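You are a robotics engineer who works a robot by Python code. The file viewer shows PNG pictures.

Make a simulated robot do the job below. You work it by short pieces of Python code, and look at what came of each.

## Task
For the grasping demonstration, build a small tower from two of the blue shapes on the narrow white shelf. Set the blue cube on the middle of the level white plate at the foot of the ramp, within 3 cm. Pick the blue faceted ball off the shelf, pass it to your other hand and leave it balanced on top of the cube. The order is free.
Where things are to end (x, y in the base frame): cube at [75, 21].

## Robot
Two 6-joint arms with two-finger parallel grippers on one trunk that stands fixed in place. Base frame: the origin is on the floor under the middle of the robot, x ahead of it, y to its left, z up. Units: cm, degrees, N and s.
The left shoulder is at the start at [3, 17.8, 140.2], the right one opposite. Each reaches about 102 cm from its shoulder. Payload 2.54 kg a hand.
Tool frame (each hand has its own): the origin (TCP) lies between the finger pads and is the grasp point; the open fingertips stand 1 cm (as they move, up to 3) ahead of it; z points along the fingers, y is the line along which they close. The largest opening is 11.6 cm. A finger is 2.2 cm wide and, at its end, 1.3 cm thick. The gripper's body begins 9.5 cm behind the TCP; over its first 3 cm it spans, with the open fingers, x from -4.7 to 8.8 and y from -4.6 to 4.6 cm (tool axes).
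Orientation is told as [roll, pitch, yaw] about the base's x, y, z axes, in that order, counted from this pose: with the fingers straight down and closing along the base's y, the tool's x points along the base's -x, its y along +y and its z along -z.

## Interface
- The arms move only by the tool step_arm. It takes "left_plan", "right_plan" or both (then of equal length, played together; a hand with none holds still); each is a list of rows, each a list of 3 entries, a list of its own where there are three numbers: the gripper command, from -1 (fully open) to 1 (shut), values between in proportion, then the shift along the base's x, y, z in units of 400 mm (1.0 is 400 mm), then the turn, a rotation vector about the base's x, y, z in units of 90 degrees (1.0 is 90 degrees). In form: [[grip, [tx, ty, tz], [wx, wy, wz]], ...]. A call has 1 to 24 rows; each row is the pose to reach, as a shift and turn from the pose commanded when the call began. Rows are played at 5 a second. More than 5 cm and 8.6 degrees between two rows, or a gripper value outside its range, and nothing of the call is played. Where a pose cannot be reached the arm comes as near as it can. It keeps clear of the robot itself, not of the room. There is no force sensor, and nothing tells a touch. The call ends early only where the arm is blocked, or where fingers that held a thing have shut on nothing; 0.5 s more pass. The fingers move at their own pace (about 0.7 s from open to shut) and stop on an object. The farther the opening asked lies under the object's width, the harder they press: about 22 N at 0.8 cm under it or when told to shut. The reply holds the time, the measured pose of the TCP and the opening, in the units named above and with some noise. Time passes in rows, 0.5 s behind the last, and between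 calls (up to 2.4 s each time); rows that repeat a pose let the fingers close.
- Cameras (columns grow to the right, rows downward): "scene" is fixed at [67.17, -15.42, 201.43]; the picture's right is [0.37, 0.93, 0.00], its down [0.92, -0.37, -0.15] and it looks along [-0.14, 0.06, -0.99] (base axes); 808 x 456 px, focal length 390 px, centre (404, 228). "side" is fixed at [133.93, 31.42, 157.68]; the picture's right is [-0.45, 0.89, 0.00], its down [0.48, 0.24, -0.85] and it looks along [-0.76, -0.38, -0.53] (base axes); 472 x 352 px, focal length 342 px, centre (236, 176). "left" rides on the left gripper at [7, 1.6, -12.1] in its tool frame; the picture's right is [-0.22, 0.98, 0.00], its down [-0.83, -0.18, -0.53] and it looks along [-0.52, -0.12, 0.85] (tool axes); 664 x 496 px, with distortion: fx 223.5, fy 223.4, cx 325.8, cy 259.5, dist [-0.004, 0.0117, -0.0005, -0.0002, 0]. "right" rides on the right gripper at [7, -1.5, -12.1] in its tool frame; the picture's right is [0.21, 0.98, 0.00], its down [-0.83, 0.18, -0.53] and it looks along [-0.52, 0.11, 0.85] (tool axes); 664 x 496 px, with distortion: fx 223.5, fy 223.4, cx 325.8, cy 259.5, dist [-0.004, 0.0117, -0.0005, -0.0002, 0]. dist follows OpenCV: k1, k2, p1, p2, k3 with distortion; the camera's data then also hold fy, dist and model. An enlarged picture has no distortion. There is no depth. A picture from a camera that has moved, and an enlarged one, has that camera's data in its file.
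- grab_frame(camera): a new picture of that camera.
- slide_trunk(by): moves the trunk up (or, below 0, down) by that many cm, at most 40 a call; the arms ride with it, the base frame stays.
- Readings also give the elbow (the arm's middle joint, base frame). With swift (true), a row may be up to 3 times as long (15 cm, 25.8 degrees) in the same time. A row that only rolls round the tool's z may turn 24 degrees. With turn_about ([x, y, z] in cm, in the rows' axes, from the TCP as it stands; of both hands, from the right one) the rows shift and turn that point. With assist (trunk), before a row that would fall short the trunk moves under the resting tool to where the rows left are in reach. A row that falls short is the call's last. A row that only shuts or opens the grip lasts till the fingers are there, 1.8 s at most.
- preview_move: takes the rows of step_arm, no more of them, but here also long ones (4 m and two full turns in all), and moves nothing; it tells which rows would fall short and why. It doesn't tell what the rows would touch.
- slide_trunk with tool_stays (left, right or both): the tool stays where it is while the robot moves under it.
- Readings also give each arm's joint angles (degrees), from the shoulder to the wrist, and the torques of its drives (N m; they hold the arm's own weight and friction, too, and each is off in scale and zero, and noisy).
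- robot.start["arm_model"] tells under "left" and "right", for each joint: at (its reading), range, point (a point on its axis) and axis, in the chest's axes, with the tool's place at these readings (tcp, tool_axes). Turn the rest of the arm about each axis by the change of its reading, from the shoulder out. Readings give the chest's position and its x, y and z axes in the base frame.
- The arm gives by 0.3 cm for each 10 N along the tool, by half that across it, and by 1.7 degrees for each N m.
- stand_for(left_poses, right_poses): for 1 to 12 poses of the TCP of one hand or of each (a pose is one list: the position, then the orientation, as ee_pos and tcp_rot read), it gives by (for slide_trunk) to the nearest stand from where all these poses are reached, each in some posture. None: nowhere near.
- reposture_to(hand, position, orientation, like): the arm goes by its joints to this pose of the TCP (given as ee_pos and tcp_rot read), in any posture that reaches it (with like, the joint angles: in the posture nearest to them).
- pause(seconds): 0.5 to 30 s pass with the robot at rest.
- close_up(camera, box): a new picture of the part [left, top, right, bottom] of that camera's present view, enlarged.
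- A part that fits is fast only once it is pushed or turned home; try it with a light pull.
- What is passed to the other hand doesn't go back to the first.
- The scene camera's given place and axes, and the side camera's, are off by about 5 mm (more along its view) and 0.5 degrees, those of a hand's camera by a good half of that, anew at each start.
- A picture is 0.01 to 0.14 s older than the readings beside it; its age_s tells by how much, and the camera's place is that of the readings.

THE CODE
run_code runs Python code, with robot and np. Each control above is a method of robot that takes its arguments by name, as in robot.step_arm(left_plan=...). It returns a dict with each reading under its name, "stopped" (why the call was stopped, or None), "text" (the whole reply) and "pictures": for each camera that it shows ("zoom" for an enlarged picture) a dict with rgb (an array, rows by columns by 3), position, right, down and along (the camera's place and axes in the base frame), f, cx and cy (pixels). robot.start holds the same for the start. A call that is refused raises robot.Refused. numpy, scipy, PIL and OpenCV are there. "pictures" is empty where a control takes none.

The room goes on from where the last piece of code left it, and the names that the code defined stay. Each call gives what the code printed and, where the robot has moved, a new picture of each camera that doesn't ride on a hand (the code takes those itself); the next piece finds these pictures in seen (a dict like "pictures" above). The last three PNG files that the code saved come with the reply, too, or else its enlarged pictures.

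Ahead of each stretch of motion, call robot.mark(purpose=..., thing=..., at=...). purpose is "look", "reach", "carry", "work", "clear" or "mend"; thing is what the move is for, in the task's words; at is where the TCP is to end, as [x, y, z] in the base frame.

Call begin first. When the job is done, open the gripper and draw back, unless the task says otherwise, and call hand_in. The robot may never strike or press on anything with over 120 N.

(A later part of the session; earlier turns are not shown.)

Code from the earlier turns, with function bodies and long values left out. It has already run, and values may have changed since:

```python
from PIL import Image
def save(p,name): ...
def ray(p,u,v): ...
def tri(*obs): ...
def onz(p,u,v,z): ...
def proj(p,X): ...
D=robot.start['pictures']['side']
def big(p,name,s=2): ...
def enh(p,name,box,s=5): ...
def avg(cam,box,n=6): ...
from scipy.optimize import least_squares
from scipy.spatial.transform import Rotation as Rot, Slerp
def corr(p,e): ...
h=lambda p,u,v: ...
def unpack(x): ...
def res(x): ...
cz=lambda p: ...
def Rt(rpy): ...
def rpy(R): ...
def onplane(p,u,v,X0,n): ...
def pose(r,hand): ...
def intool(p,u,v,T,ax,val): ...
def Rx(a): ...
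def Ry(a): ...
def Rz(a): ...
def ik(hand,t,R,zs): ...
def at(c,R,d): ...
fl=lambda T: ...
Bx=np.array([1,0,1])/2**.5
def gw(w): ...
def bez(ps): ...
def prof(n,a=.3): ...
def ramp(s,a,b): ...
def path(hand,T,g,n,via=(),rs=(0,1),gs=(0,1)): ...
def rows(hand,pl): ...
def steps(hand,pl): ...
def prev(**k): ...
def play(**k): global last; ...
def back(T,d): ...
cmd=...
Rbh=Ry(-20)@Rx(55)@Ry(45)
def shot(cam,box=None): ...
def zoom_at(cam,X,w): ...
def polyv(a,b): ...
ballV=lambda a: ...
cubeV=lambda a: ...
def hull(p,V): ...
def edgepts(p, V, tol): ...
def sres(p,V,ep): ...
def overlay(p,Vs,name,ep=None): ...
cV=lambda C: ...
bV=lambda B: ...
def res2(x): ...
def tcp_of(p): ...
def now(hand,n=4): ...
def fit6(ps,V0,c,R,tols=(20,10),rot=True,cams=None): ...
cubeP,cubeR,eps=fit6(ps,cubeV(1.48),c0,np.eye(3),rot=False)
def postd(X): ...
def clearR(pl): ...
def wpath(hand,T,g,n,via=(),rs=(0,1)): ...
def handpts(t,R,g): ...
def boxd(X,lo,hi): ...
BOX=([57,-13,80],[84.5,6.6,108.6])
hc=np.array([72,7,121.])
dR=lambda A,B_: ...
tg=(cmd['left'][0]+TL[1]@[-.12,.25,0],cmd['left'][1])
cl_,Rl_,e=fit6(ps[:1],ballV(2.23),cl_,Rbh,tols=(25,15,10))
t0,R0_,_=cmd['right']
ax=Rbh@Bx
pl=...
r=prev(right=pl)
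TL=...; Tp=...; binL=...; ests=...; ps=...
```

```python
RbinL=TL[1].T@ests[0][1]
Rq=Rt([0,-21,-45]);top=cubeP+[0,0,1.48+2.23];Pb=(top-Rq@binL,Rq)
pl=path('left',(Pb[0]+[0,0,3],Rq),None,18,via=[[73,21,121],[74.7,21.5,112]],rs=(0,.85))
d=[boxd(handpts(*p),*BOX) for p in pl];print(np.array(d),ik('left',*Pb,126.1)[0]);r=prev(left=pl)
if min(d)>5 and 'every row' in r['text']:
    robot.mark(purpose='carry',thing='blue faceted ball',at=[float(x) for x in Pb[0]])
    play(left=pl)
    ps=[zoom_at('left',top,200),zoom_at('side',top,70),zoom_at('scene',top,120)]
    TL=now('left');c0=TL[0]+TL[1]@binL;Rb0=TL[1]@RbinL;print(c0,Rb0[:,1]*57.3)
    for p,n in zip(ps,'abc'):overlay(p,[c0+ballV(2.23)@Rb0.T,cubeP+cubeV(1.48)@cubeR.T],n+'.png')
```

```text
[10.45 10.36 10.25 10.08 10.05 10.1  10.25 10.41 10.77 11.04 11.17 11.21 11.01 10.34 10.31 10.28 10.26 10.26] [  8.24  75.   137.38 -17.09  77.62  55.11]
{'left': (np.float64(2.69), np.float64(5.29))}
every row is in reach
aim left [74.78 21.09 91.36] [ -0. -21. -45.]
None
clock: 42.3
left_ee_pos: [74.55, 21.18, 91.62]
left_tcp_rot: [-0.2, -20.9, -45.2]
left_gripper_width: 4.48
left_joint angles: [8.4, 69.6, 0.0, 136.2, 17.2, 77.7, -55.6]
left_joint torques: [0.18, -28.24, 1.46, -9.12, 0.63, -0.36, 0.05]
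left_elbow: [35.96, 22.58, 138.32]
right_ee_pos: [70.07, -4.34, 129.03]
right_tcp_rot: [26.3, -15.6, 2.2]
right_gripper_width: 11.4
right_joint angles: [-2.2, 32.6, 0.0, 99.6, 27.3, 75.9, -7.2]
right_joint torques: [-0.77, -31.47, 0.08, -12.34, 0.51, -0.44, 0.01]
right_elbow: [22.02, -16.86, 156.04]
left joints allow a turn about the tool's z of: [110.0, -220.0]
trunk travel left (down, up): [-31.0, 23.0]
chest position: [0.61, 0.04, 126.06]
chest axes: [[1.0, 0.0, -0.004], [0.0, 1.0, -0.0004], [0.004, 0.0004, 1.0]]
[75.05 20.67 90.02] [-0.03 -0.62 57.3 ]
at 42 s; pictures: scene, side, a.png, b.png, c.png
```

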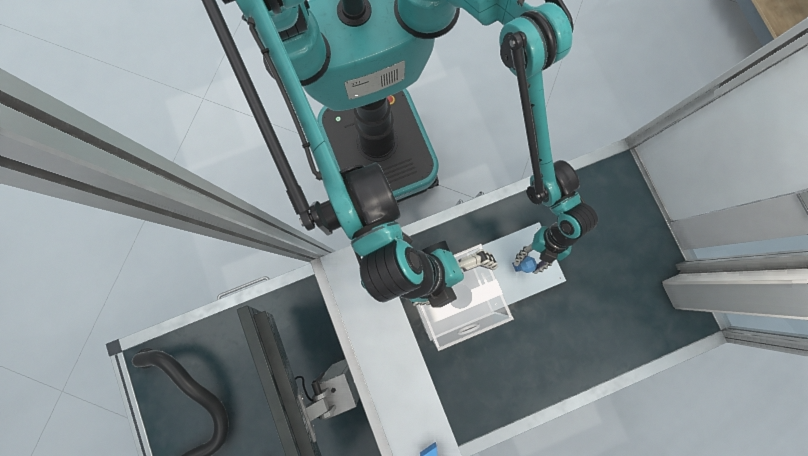

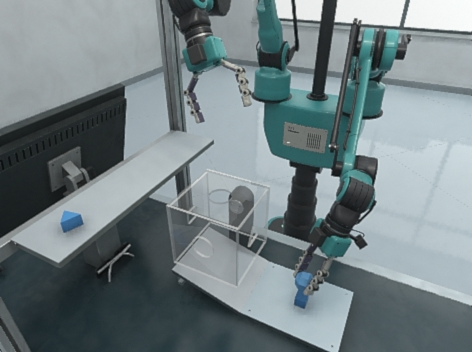

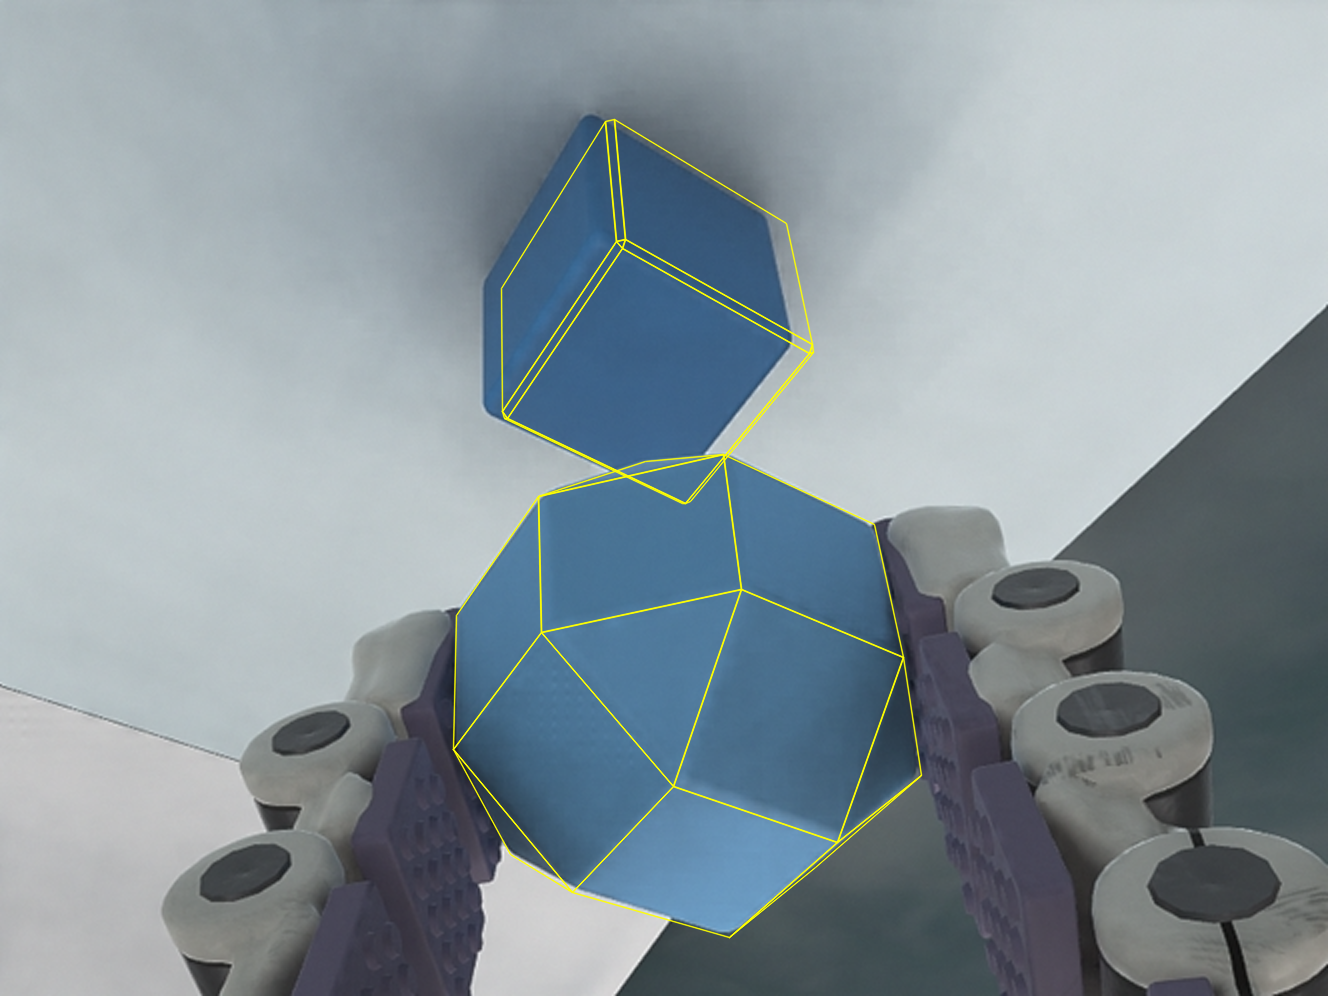

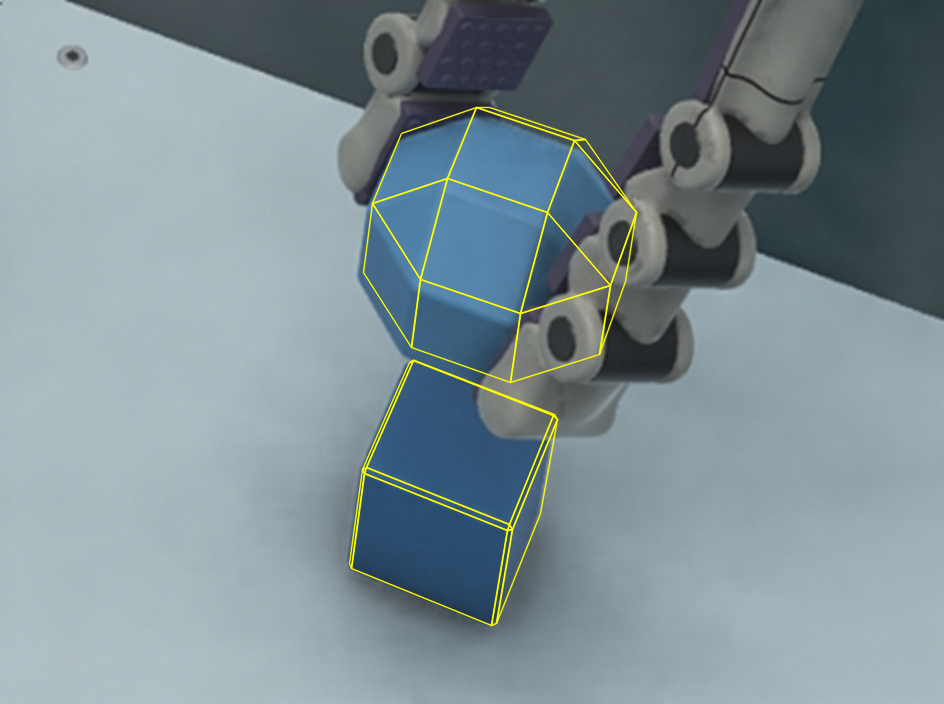

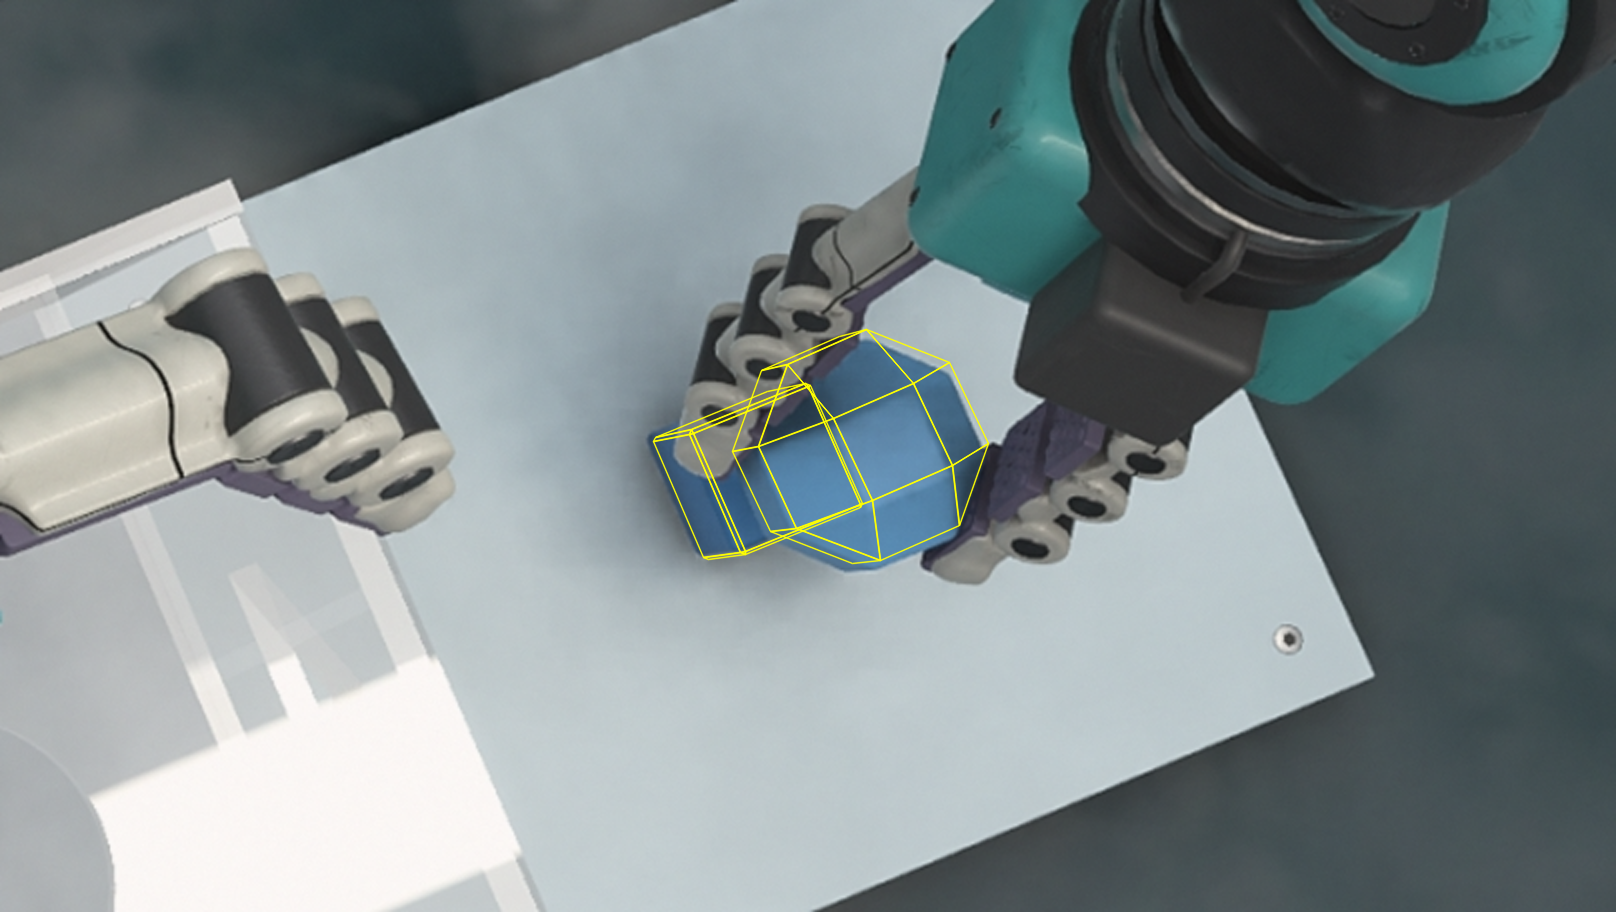

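```python
def relfit(ps,cb,Rb):
    x=np.zeros(6+3*len(ps));Vc=cubeP+cubeV(1.48)@cubeR.T
    Vb=lambda x:cb+x[:3]+ballV(2.23)@(Rot.from_rotvec(x[3:6]).as_matrix()@Rb).T
    for tol in(18,10,7):
        eps=[]
        for i,p in enumerate(ps):
            o=x[6+3*i:9+3*i];ec=edgepts(p,Vc+o,tol);eb=edgepts(p,Vb(x)+o,tol)
            if len(ec): ec=ec[sres(cz(p),Vb(x)+o,ec)>.15]
            if len(eb): eb=eb[sres(cz(p),Vc+o,eb)>.15]
            eps.append((ec,eb))
        def f(x):
            r=[x[:3]/2,x[3:6]/.05,x[6:]/.25]
            for i,(p,(ec,eb)) in enumerate(zip(ps,eps)):
                o=x[6+3*i:9+3*i]
                if len(ec): r.append(sres(cz(p),Vc+o,ec)/.04)
                if len(eb): r.append(sres(cz(p),Vb(x)+o,eb)/.04)
            return np.concatenate(r)
        x=least_squares(f,x,loss='soft_l1').x;s=least_squares(f,x,loss='cauchy');x=s.x
    d=cb+x[:3]-cubeP;R=Rot.from_rotvec(x[3:6]).as_matrix()@Rb
    print('ball-cube',d,'gap',d[2]-3.71,'up',R[:,1]*57.3,x[6:],[(len(a),len(b)) for a,b in eps],np.median(np.abs(s.fun)))
    for i,(p,n) in enumerate(zip(ps,'abc')):overlay(p,[Vb(x)+x[6+3*i:9+3*i],Vc+x[6+3*i:9+3*i]],n+'.png')
    return d,R
d,Rb1=relfit(ps,c0,Rb0);print(TL[0]-cmd['left'][0])
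```

```text
ball-cube [0.15 0.14 7.04] gap 3.3296644102755915 up [ 0.2   1.03 57.29] [-0.25 -0.1  -0.1   0.05 -0.03  0.06 -0.06  0.08 -0.71] [(54, 76), (32, 25), (12, 31)] 0.25942005828908166
[-0.13  0.12  0.29]
at 42 s; pictures: a.png, b.png, c.png
```

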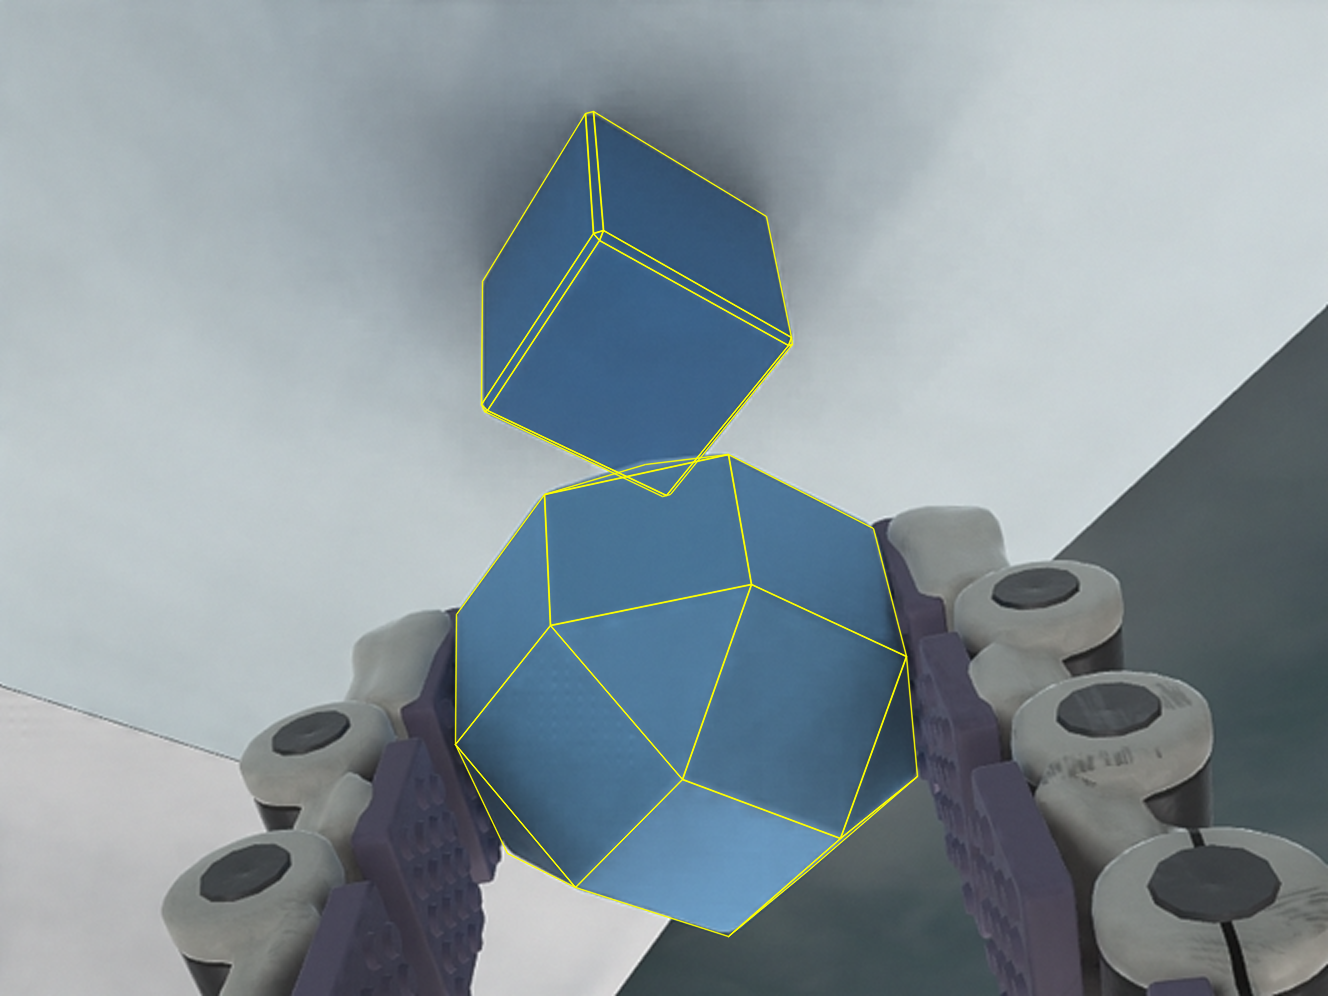

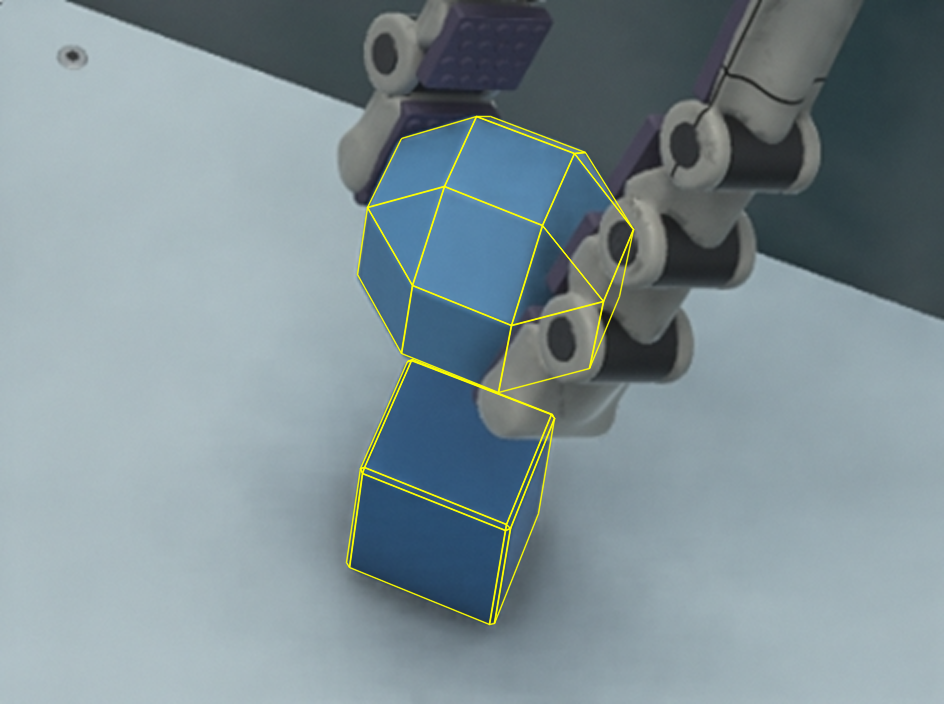

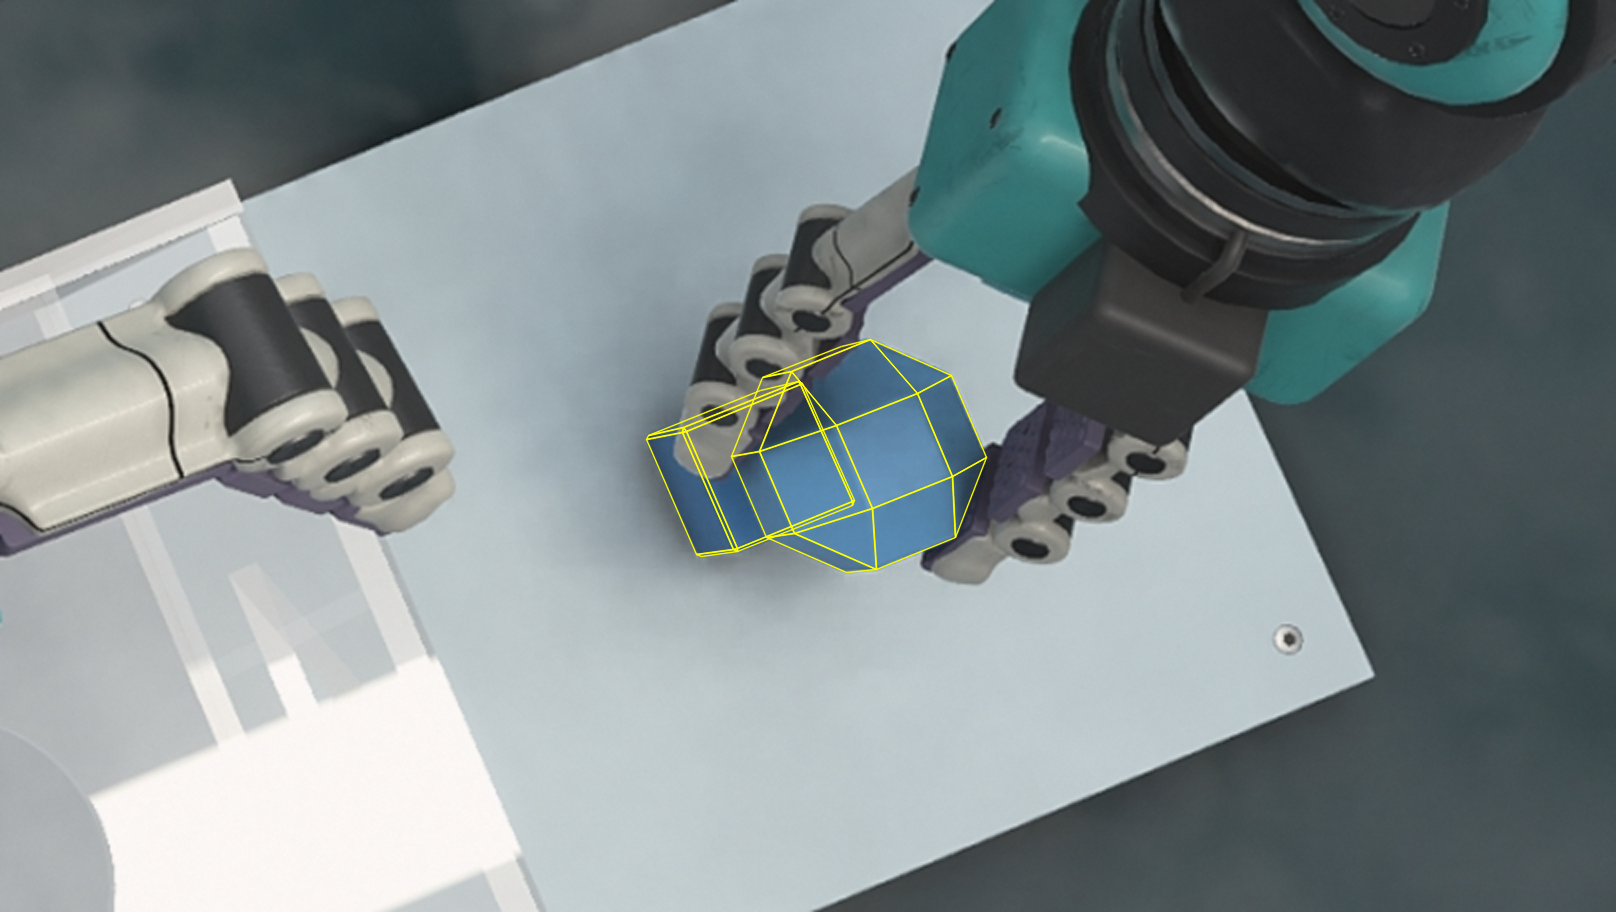

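```python
tg=(cmd['left'][0]+[-.15,-.14,-3.38],Rq)
robot.mark(purpose='carry',thing='blue faceted ball',at=[float(x) for x in tg[0]])
play(left=path('left',tg,None,6))
ps=[zoom_at('left',top,200),zoom_at('side',top,70),zoom_at('scene',top,120)]
d,Rb1=relfit(ps,top,Rb0);print(now('left')[0]-cmd['left'][0])
big(ps[1],'b.png');big(ps[0],'c.png')
```

```text
aim left [74.63 20.95 87.98] [ -0. -21. -45.]
None
clock: 43.8
left_ee_pos: [74.43, 20.86, 88.37]
left_tcp_rot: [0.0, -21.2, -45.4]
left_gripper_width: 4.48
left_joint angles: [8.2, 73.8, 0.0, 138.6, 17.3, 77.4, -55.4]
left_joint torques: [0.39, -25.72, 1.78, -6.9, 0.27, 0.22, 0.09]
left_elbow: [36.52, 22.49, 135.97]
right_ee_pos: [70.21, -4.24, 129.09]
right_tcp_rot: [26.3, -15.6, 2.2]
right_gripper_width: 11.4
right_joint angles: [-2.2, 32.6, 0.0, 99.6, 27.3, 75.9, -7.2]
right_joint torques: [-0.73, -30.65, 0.23, -12.03, 0.51, -0.42, 0.02]
right_elbow: [22.02, -16.86, 156.04]
left joints allow a turn about the tool's z of: [110.0, -220.0]
trunk travel left (down, up): [-31.0, 23.0]
chest position: [0.4, 0.05, 126.06]
chest axes: [[1.0, 0.0, -0.0034], [0.0, 1.0, -0.0003], [0.0034, 0.0003, 1.0]]
ball-cube [ 0.03 -0.18  3.73] gap 0.016061421128747533 up [ 0.26  0.54 57.3 ] [-0.17 -0.17 -0.11  0.01 -0.03 -0.01 -0.09 -0.08 -0.13] [(42, 56), (19, 25), (6, 29)] 0.25469419095585477
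[-0.03 -0.15  0.35]
at 44 s; pictures: scene, side, a.png, b.png, c.png
```

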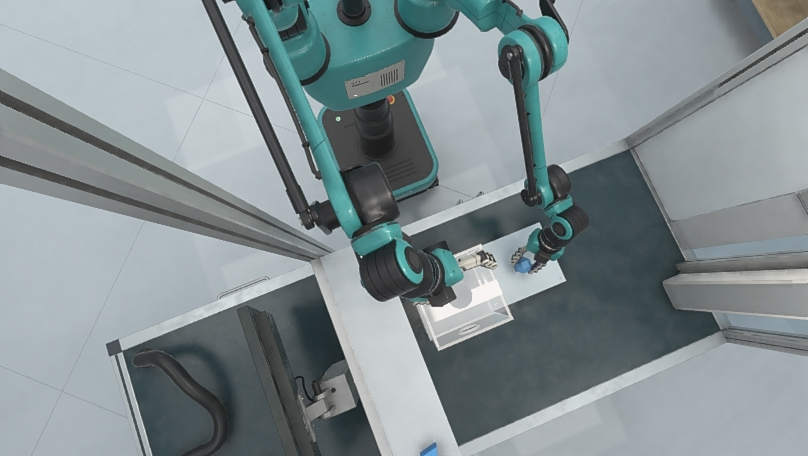

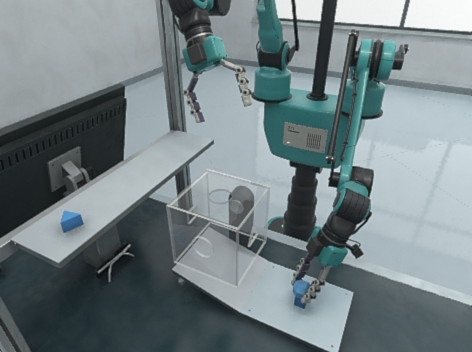

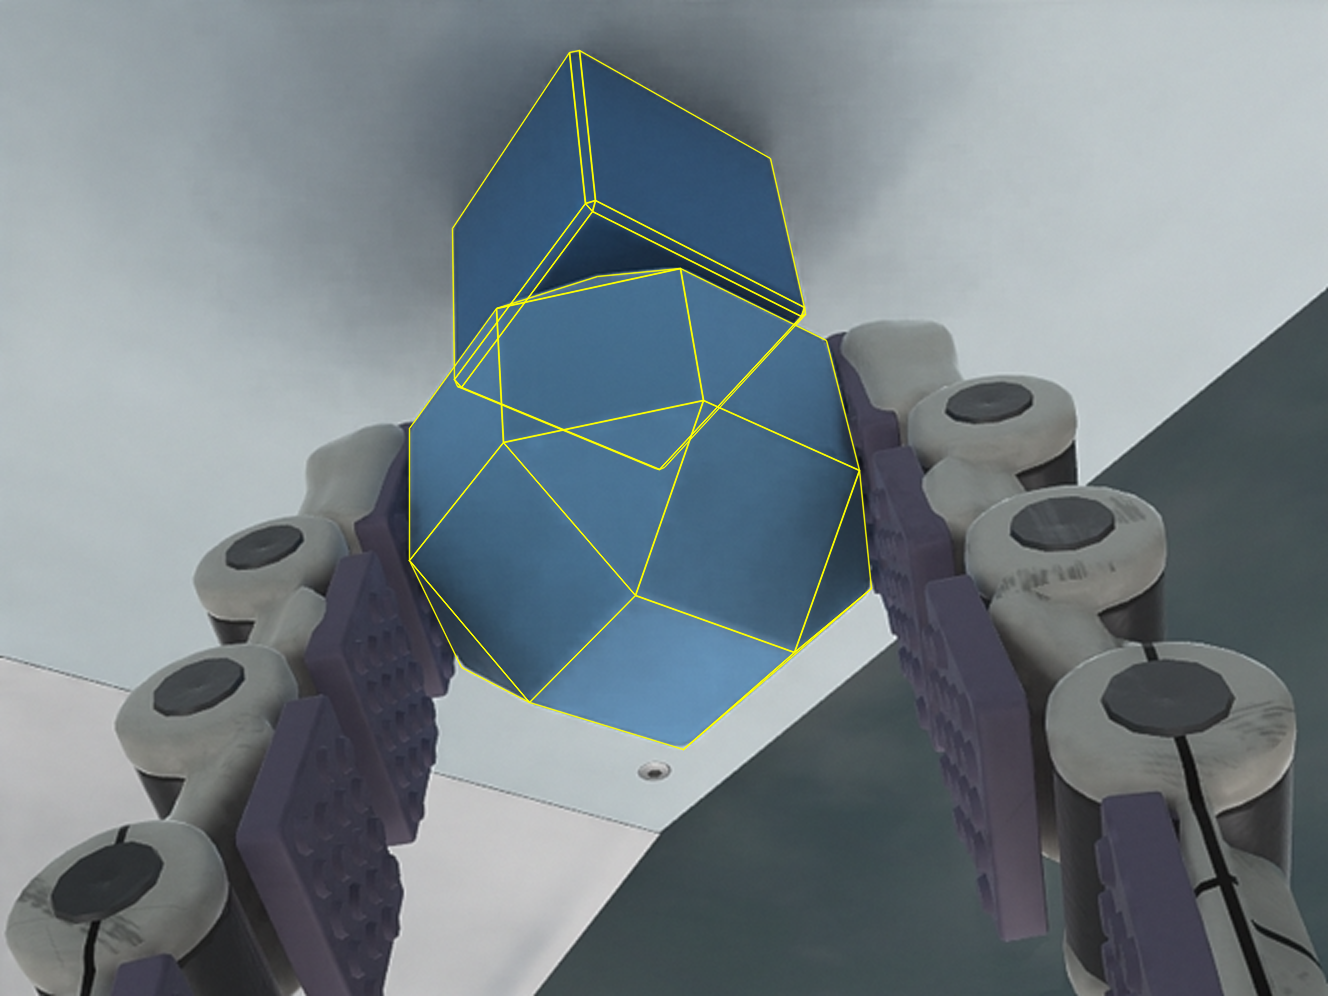

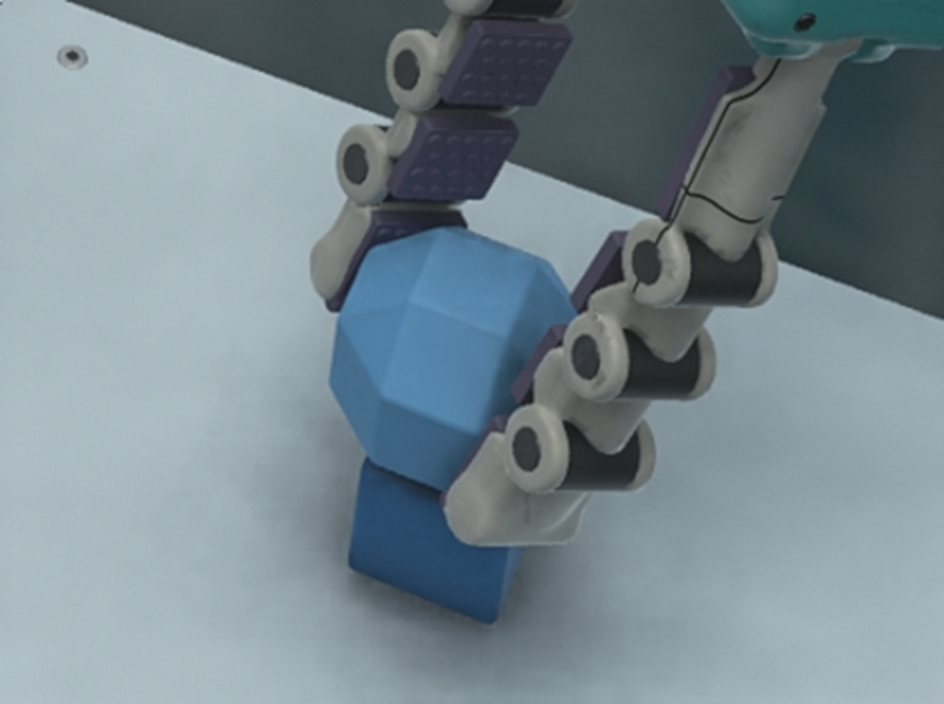

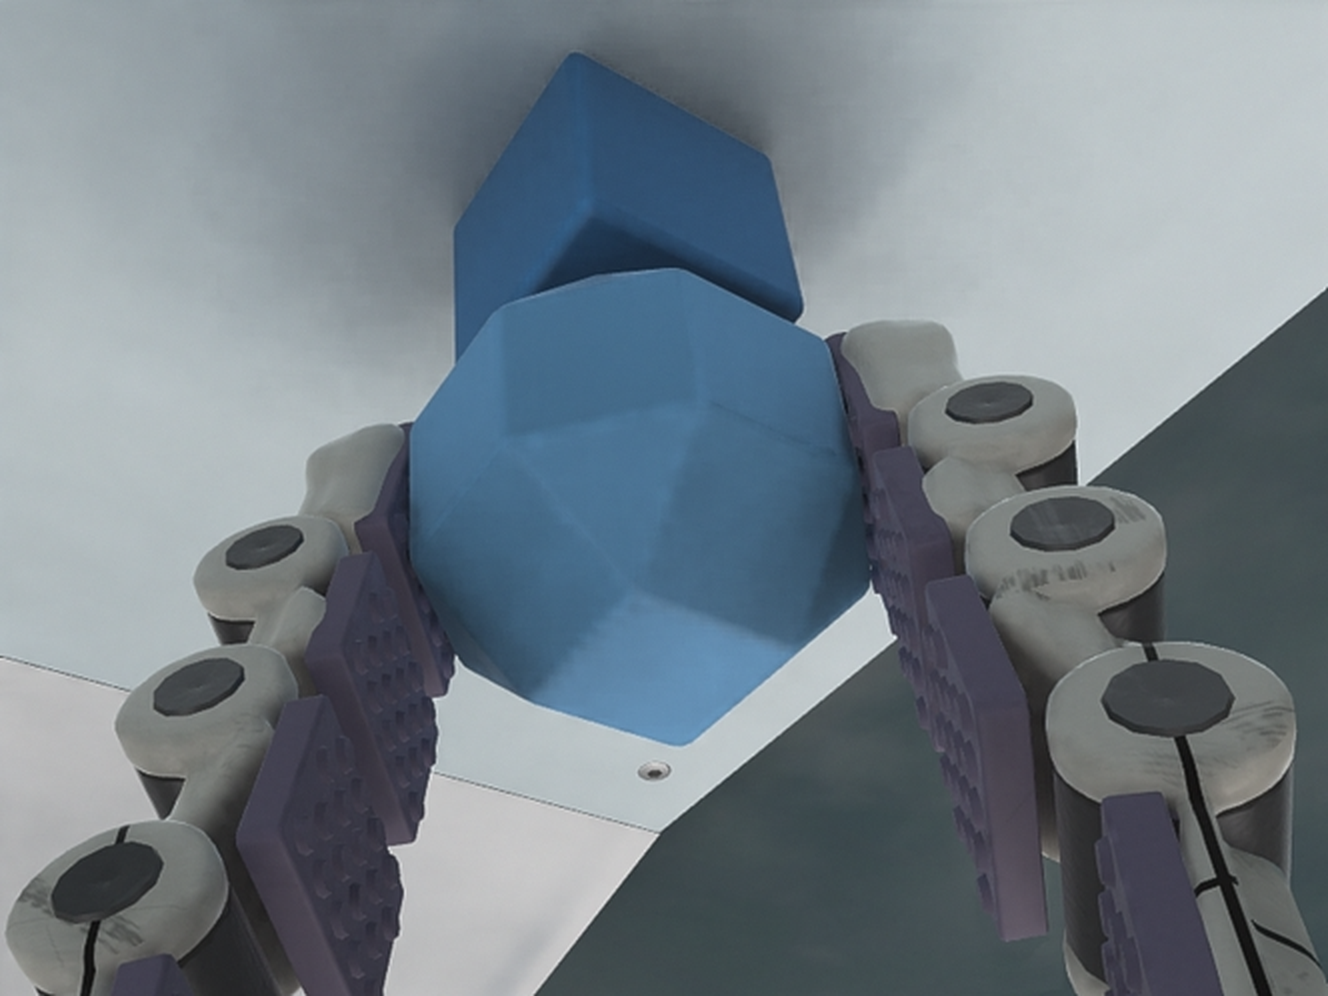

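```python
t0=cmd['left'][0]
pl=[(t0,Rq,gw(5.2)),(t0,Rq,gw(8))]+[(t0-18*s*Rq[:,2],Rq,gw(8+3.6*min(1,1.5*s))) for s in prof(9)]
print(min(boxd(handpts(*p),*BOX) for p in pl));prev(left=pl)
robot.mark(purpose='clear',thing='blue faceted ball',at=[float(x) for x in pl[-1][0]])
play(left=pl)
ps=[zoom_at('left',top,120),zoom_at('side',top,70),zoom_at('scene',top,120)]
d,Rb1=relfit(ps,top,Rb0)
big(ps[0],'a.png',1);big(ps[1],'b.png')
a=shot('side')['rgb'];Image.fromarray(np.hstack([D['rgb'],a]).astype(np.uint8)).resize((1888,704),Image.LANCZOS).save('c.png')
```

```text
9.697399221371873
{'left': (np.float64(2.54), np.float64(0.0))}
every row is in reach
aim left [ 70.07  25.51 104.79] [ -0. -21. -45.]
None
clock: 47.2
left_ee_pos: [69.73, 25.61, 104.89]
left_tcp_rot: [-0.1, -21.0, -45.1]
left_gripper_width: 11.56
left_joint angles: [13.1, 49.3, 0.0, 130.3, 18.2, 79.0, -60.1]
left_joint torques: [0.53, -25.58, 1.97, -9.48, 0.64, -0.27, 0.09]
left_elbow: [28.99, 23.94, 149.15]
right_ee_pos: [70.26, -4.25, 129.07]
right_tcp_rot: [26.3, -15.5, 2.2]
right_gripper_width: 11.4
right_joint angles: [-2.2, 32.7, 0.0, 99.6, 27.3, 75.9, -7.2]
right_joint torques: [-0.82, -32.18, 0.17, -12.39, 0.51, -0.49, 0.03]
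right_elbow: [22.18, -16.85, 155.95]
left joints allow a turn about the tool's z of: [110.0, -230.0]
trunk travel left (down, up): [-31.0, 23.0]
chest position: [0.48, 0.12, 126.07]
chest axes: [[1.0, 0.0, -0.0039], [0.0, 1.0, -0.0005], [0.0039, 0.0005, 1.0]]
ball-cube [ 0.02 -0.18  3.75] gap 0.03987482512599971 up [ 0.18  0.18 57.3 ] [-0.24 -0.13 -0.13 -0.09 -0.06 -0.11 -0.11 -0.05 -0.3 ] [(35, 52), (22, 35), (10, 35)] 0.16874070500476063
at 47 s; pictures: scene, side, a.png, b.png, c.png
```

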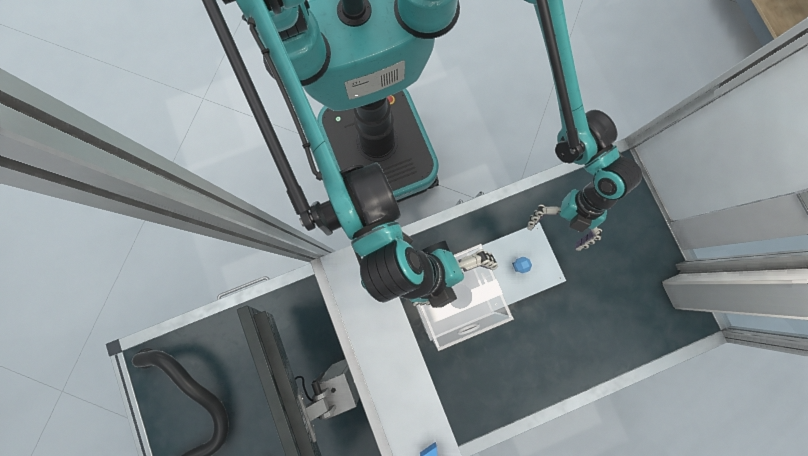

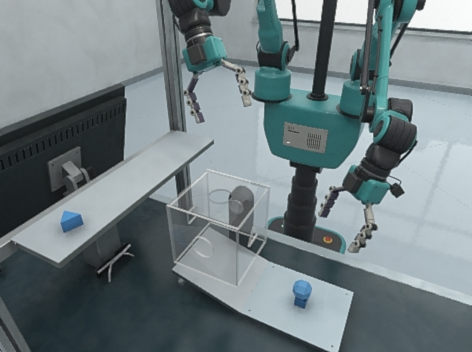

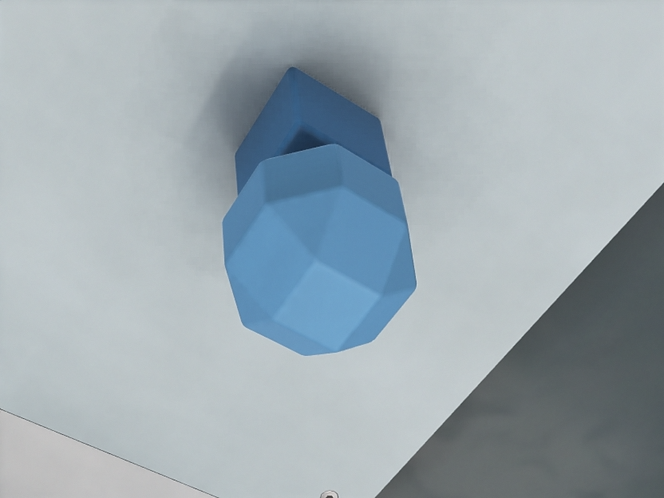

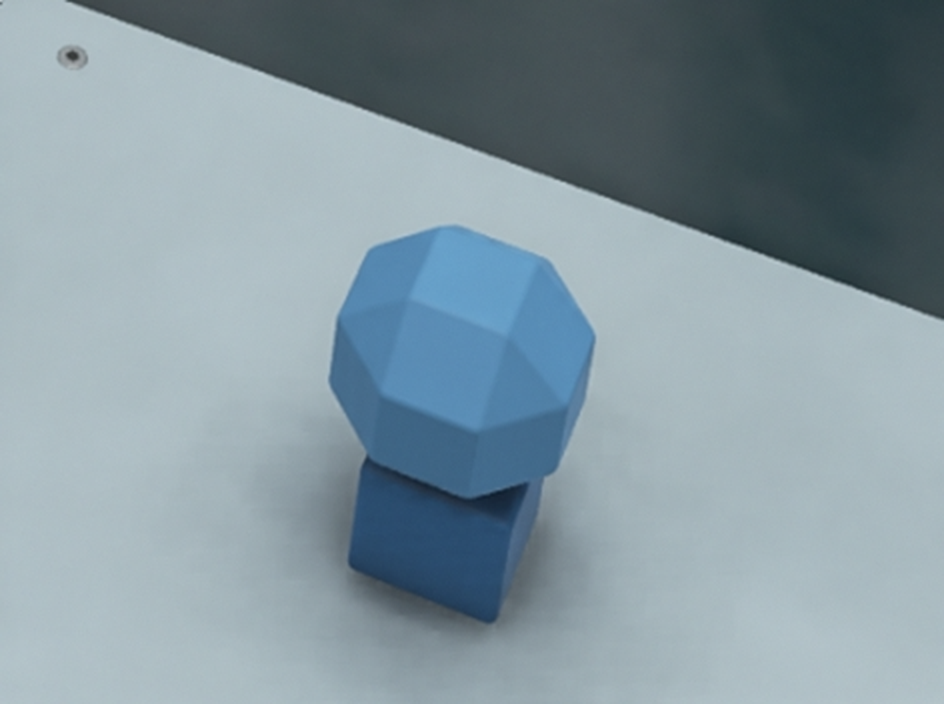

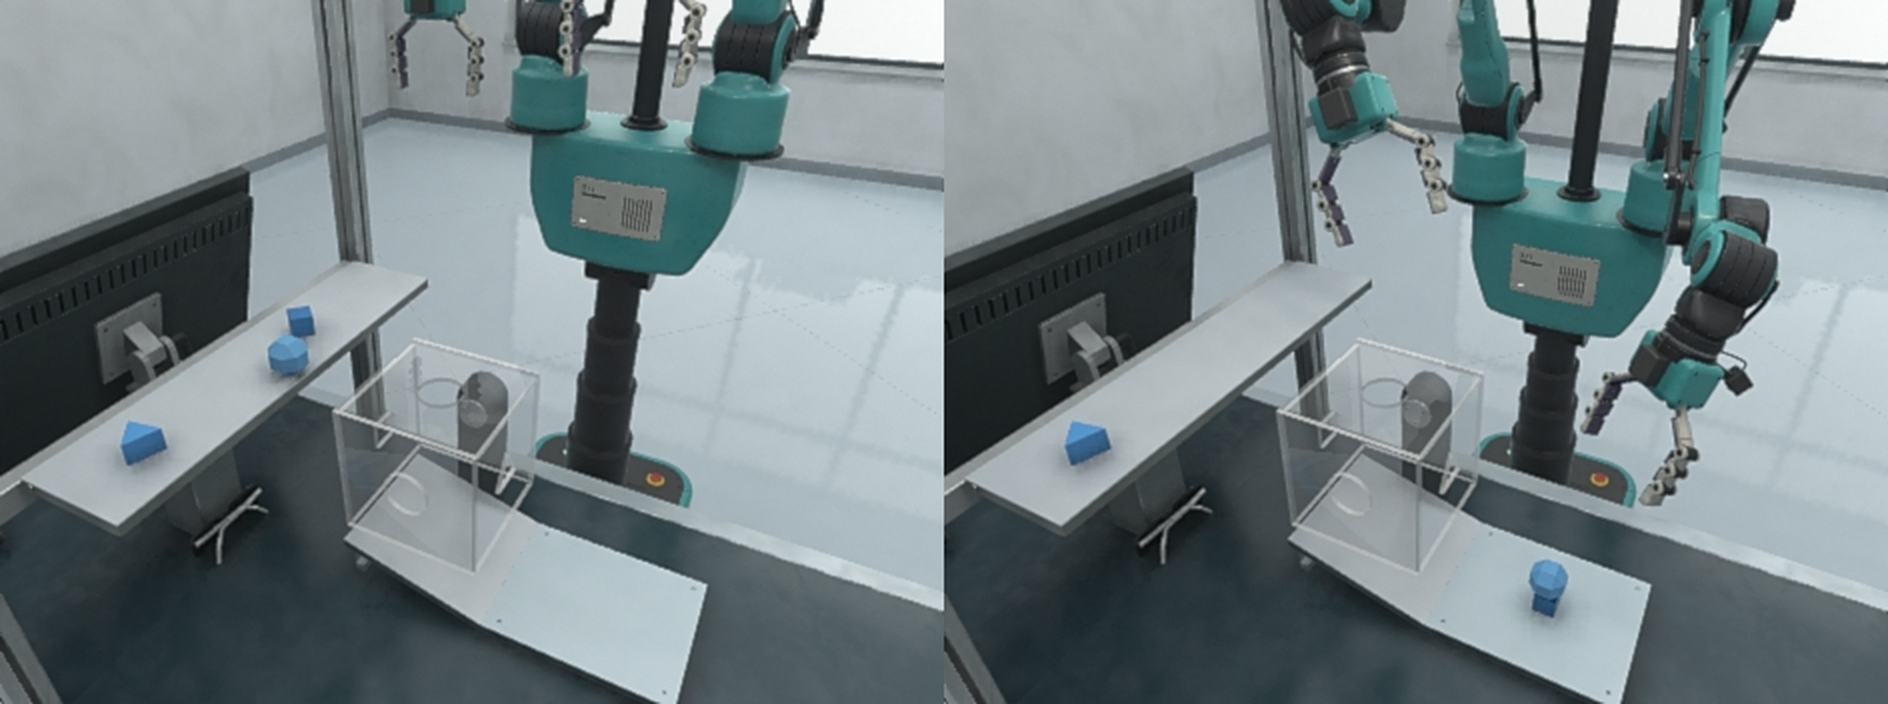

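Request:
hand_in()

```text
Handed in.
```

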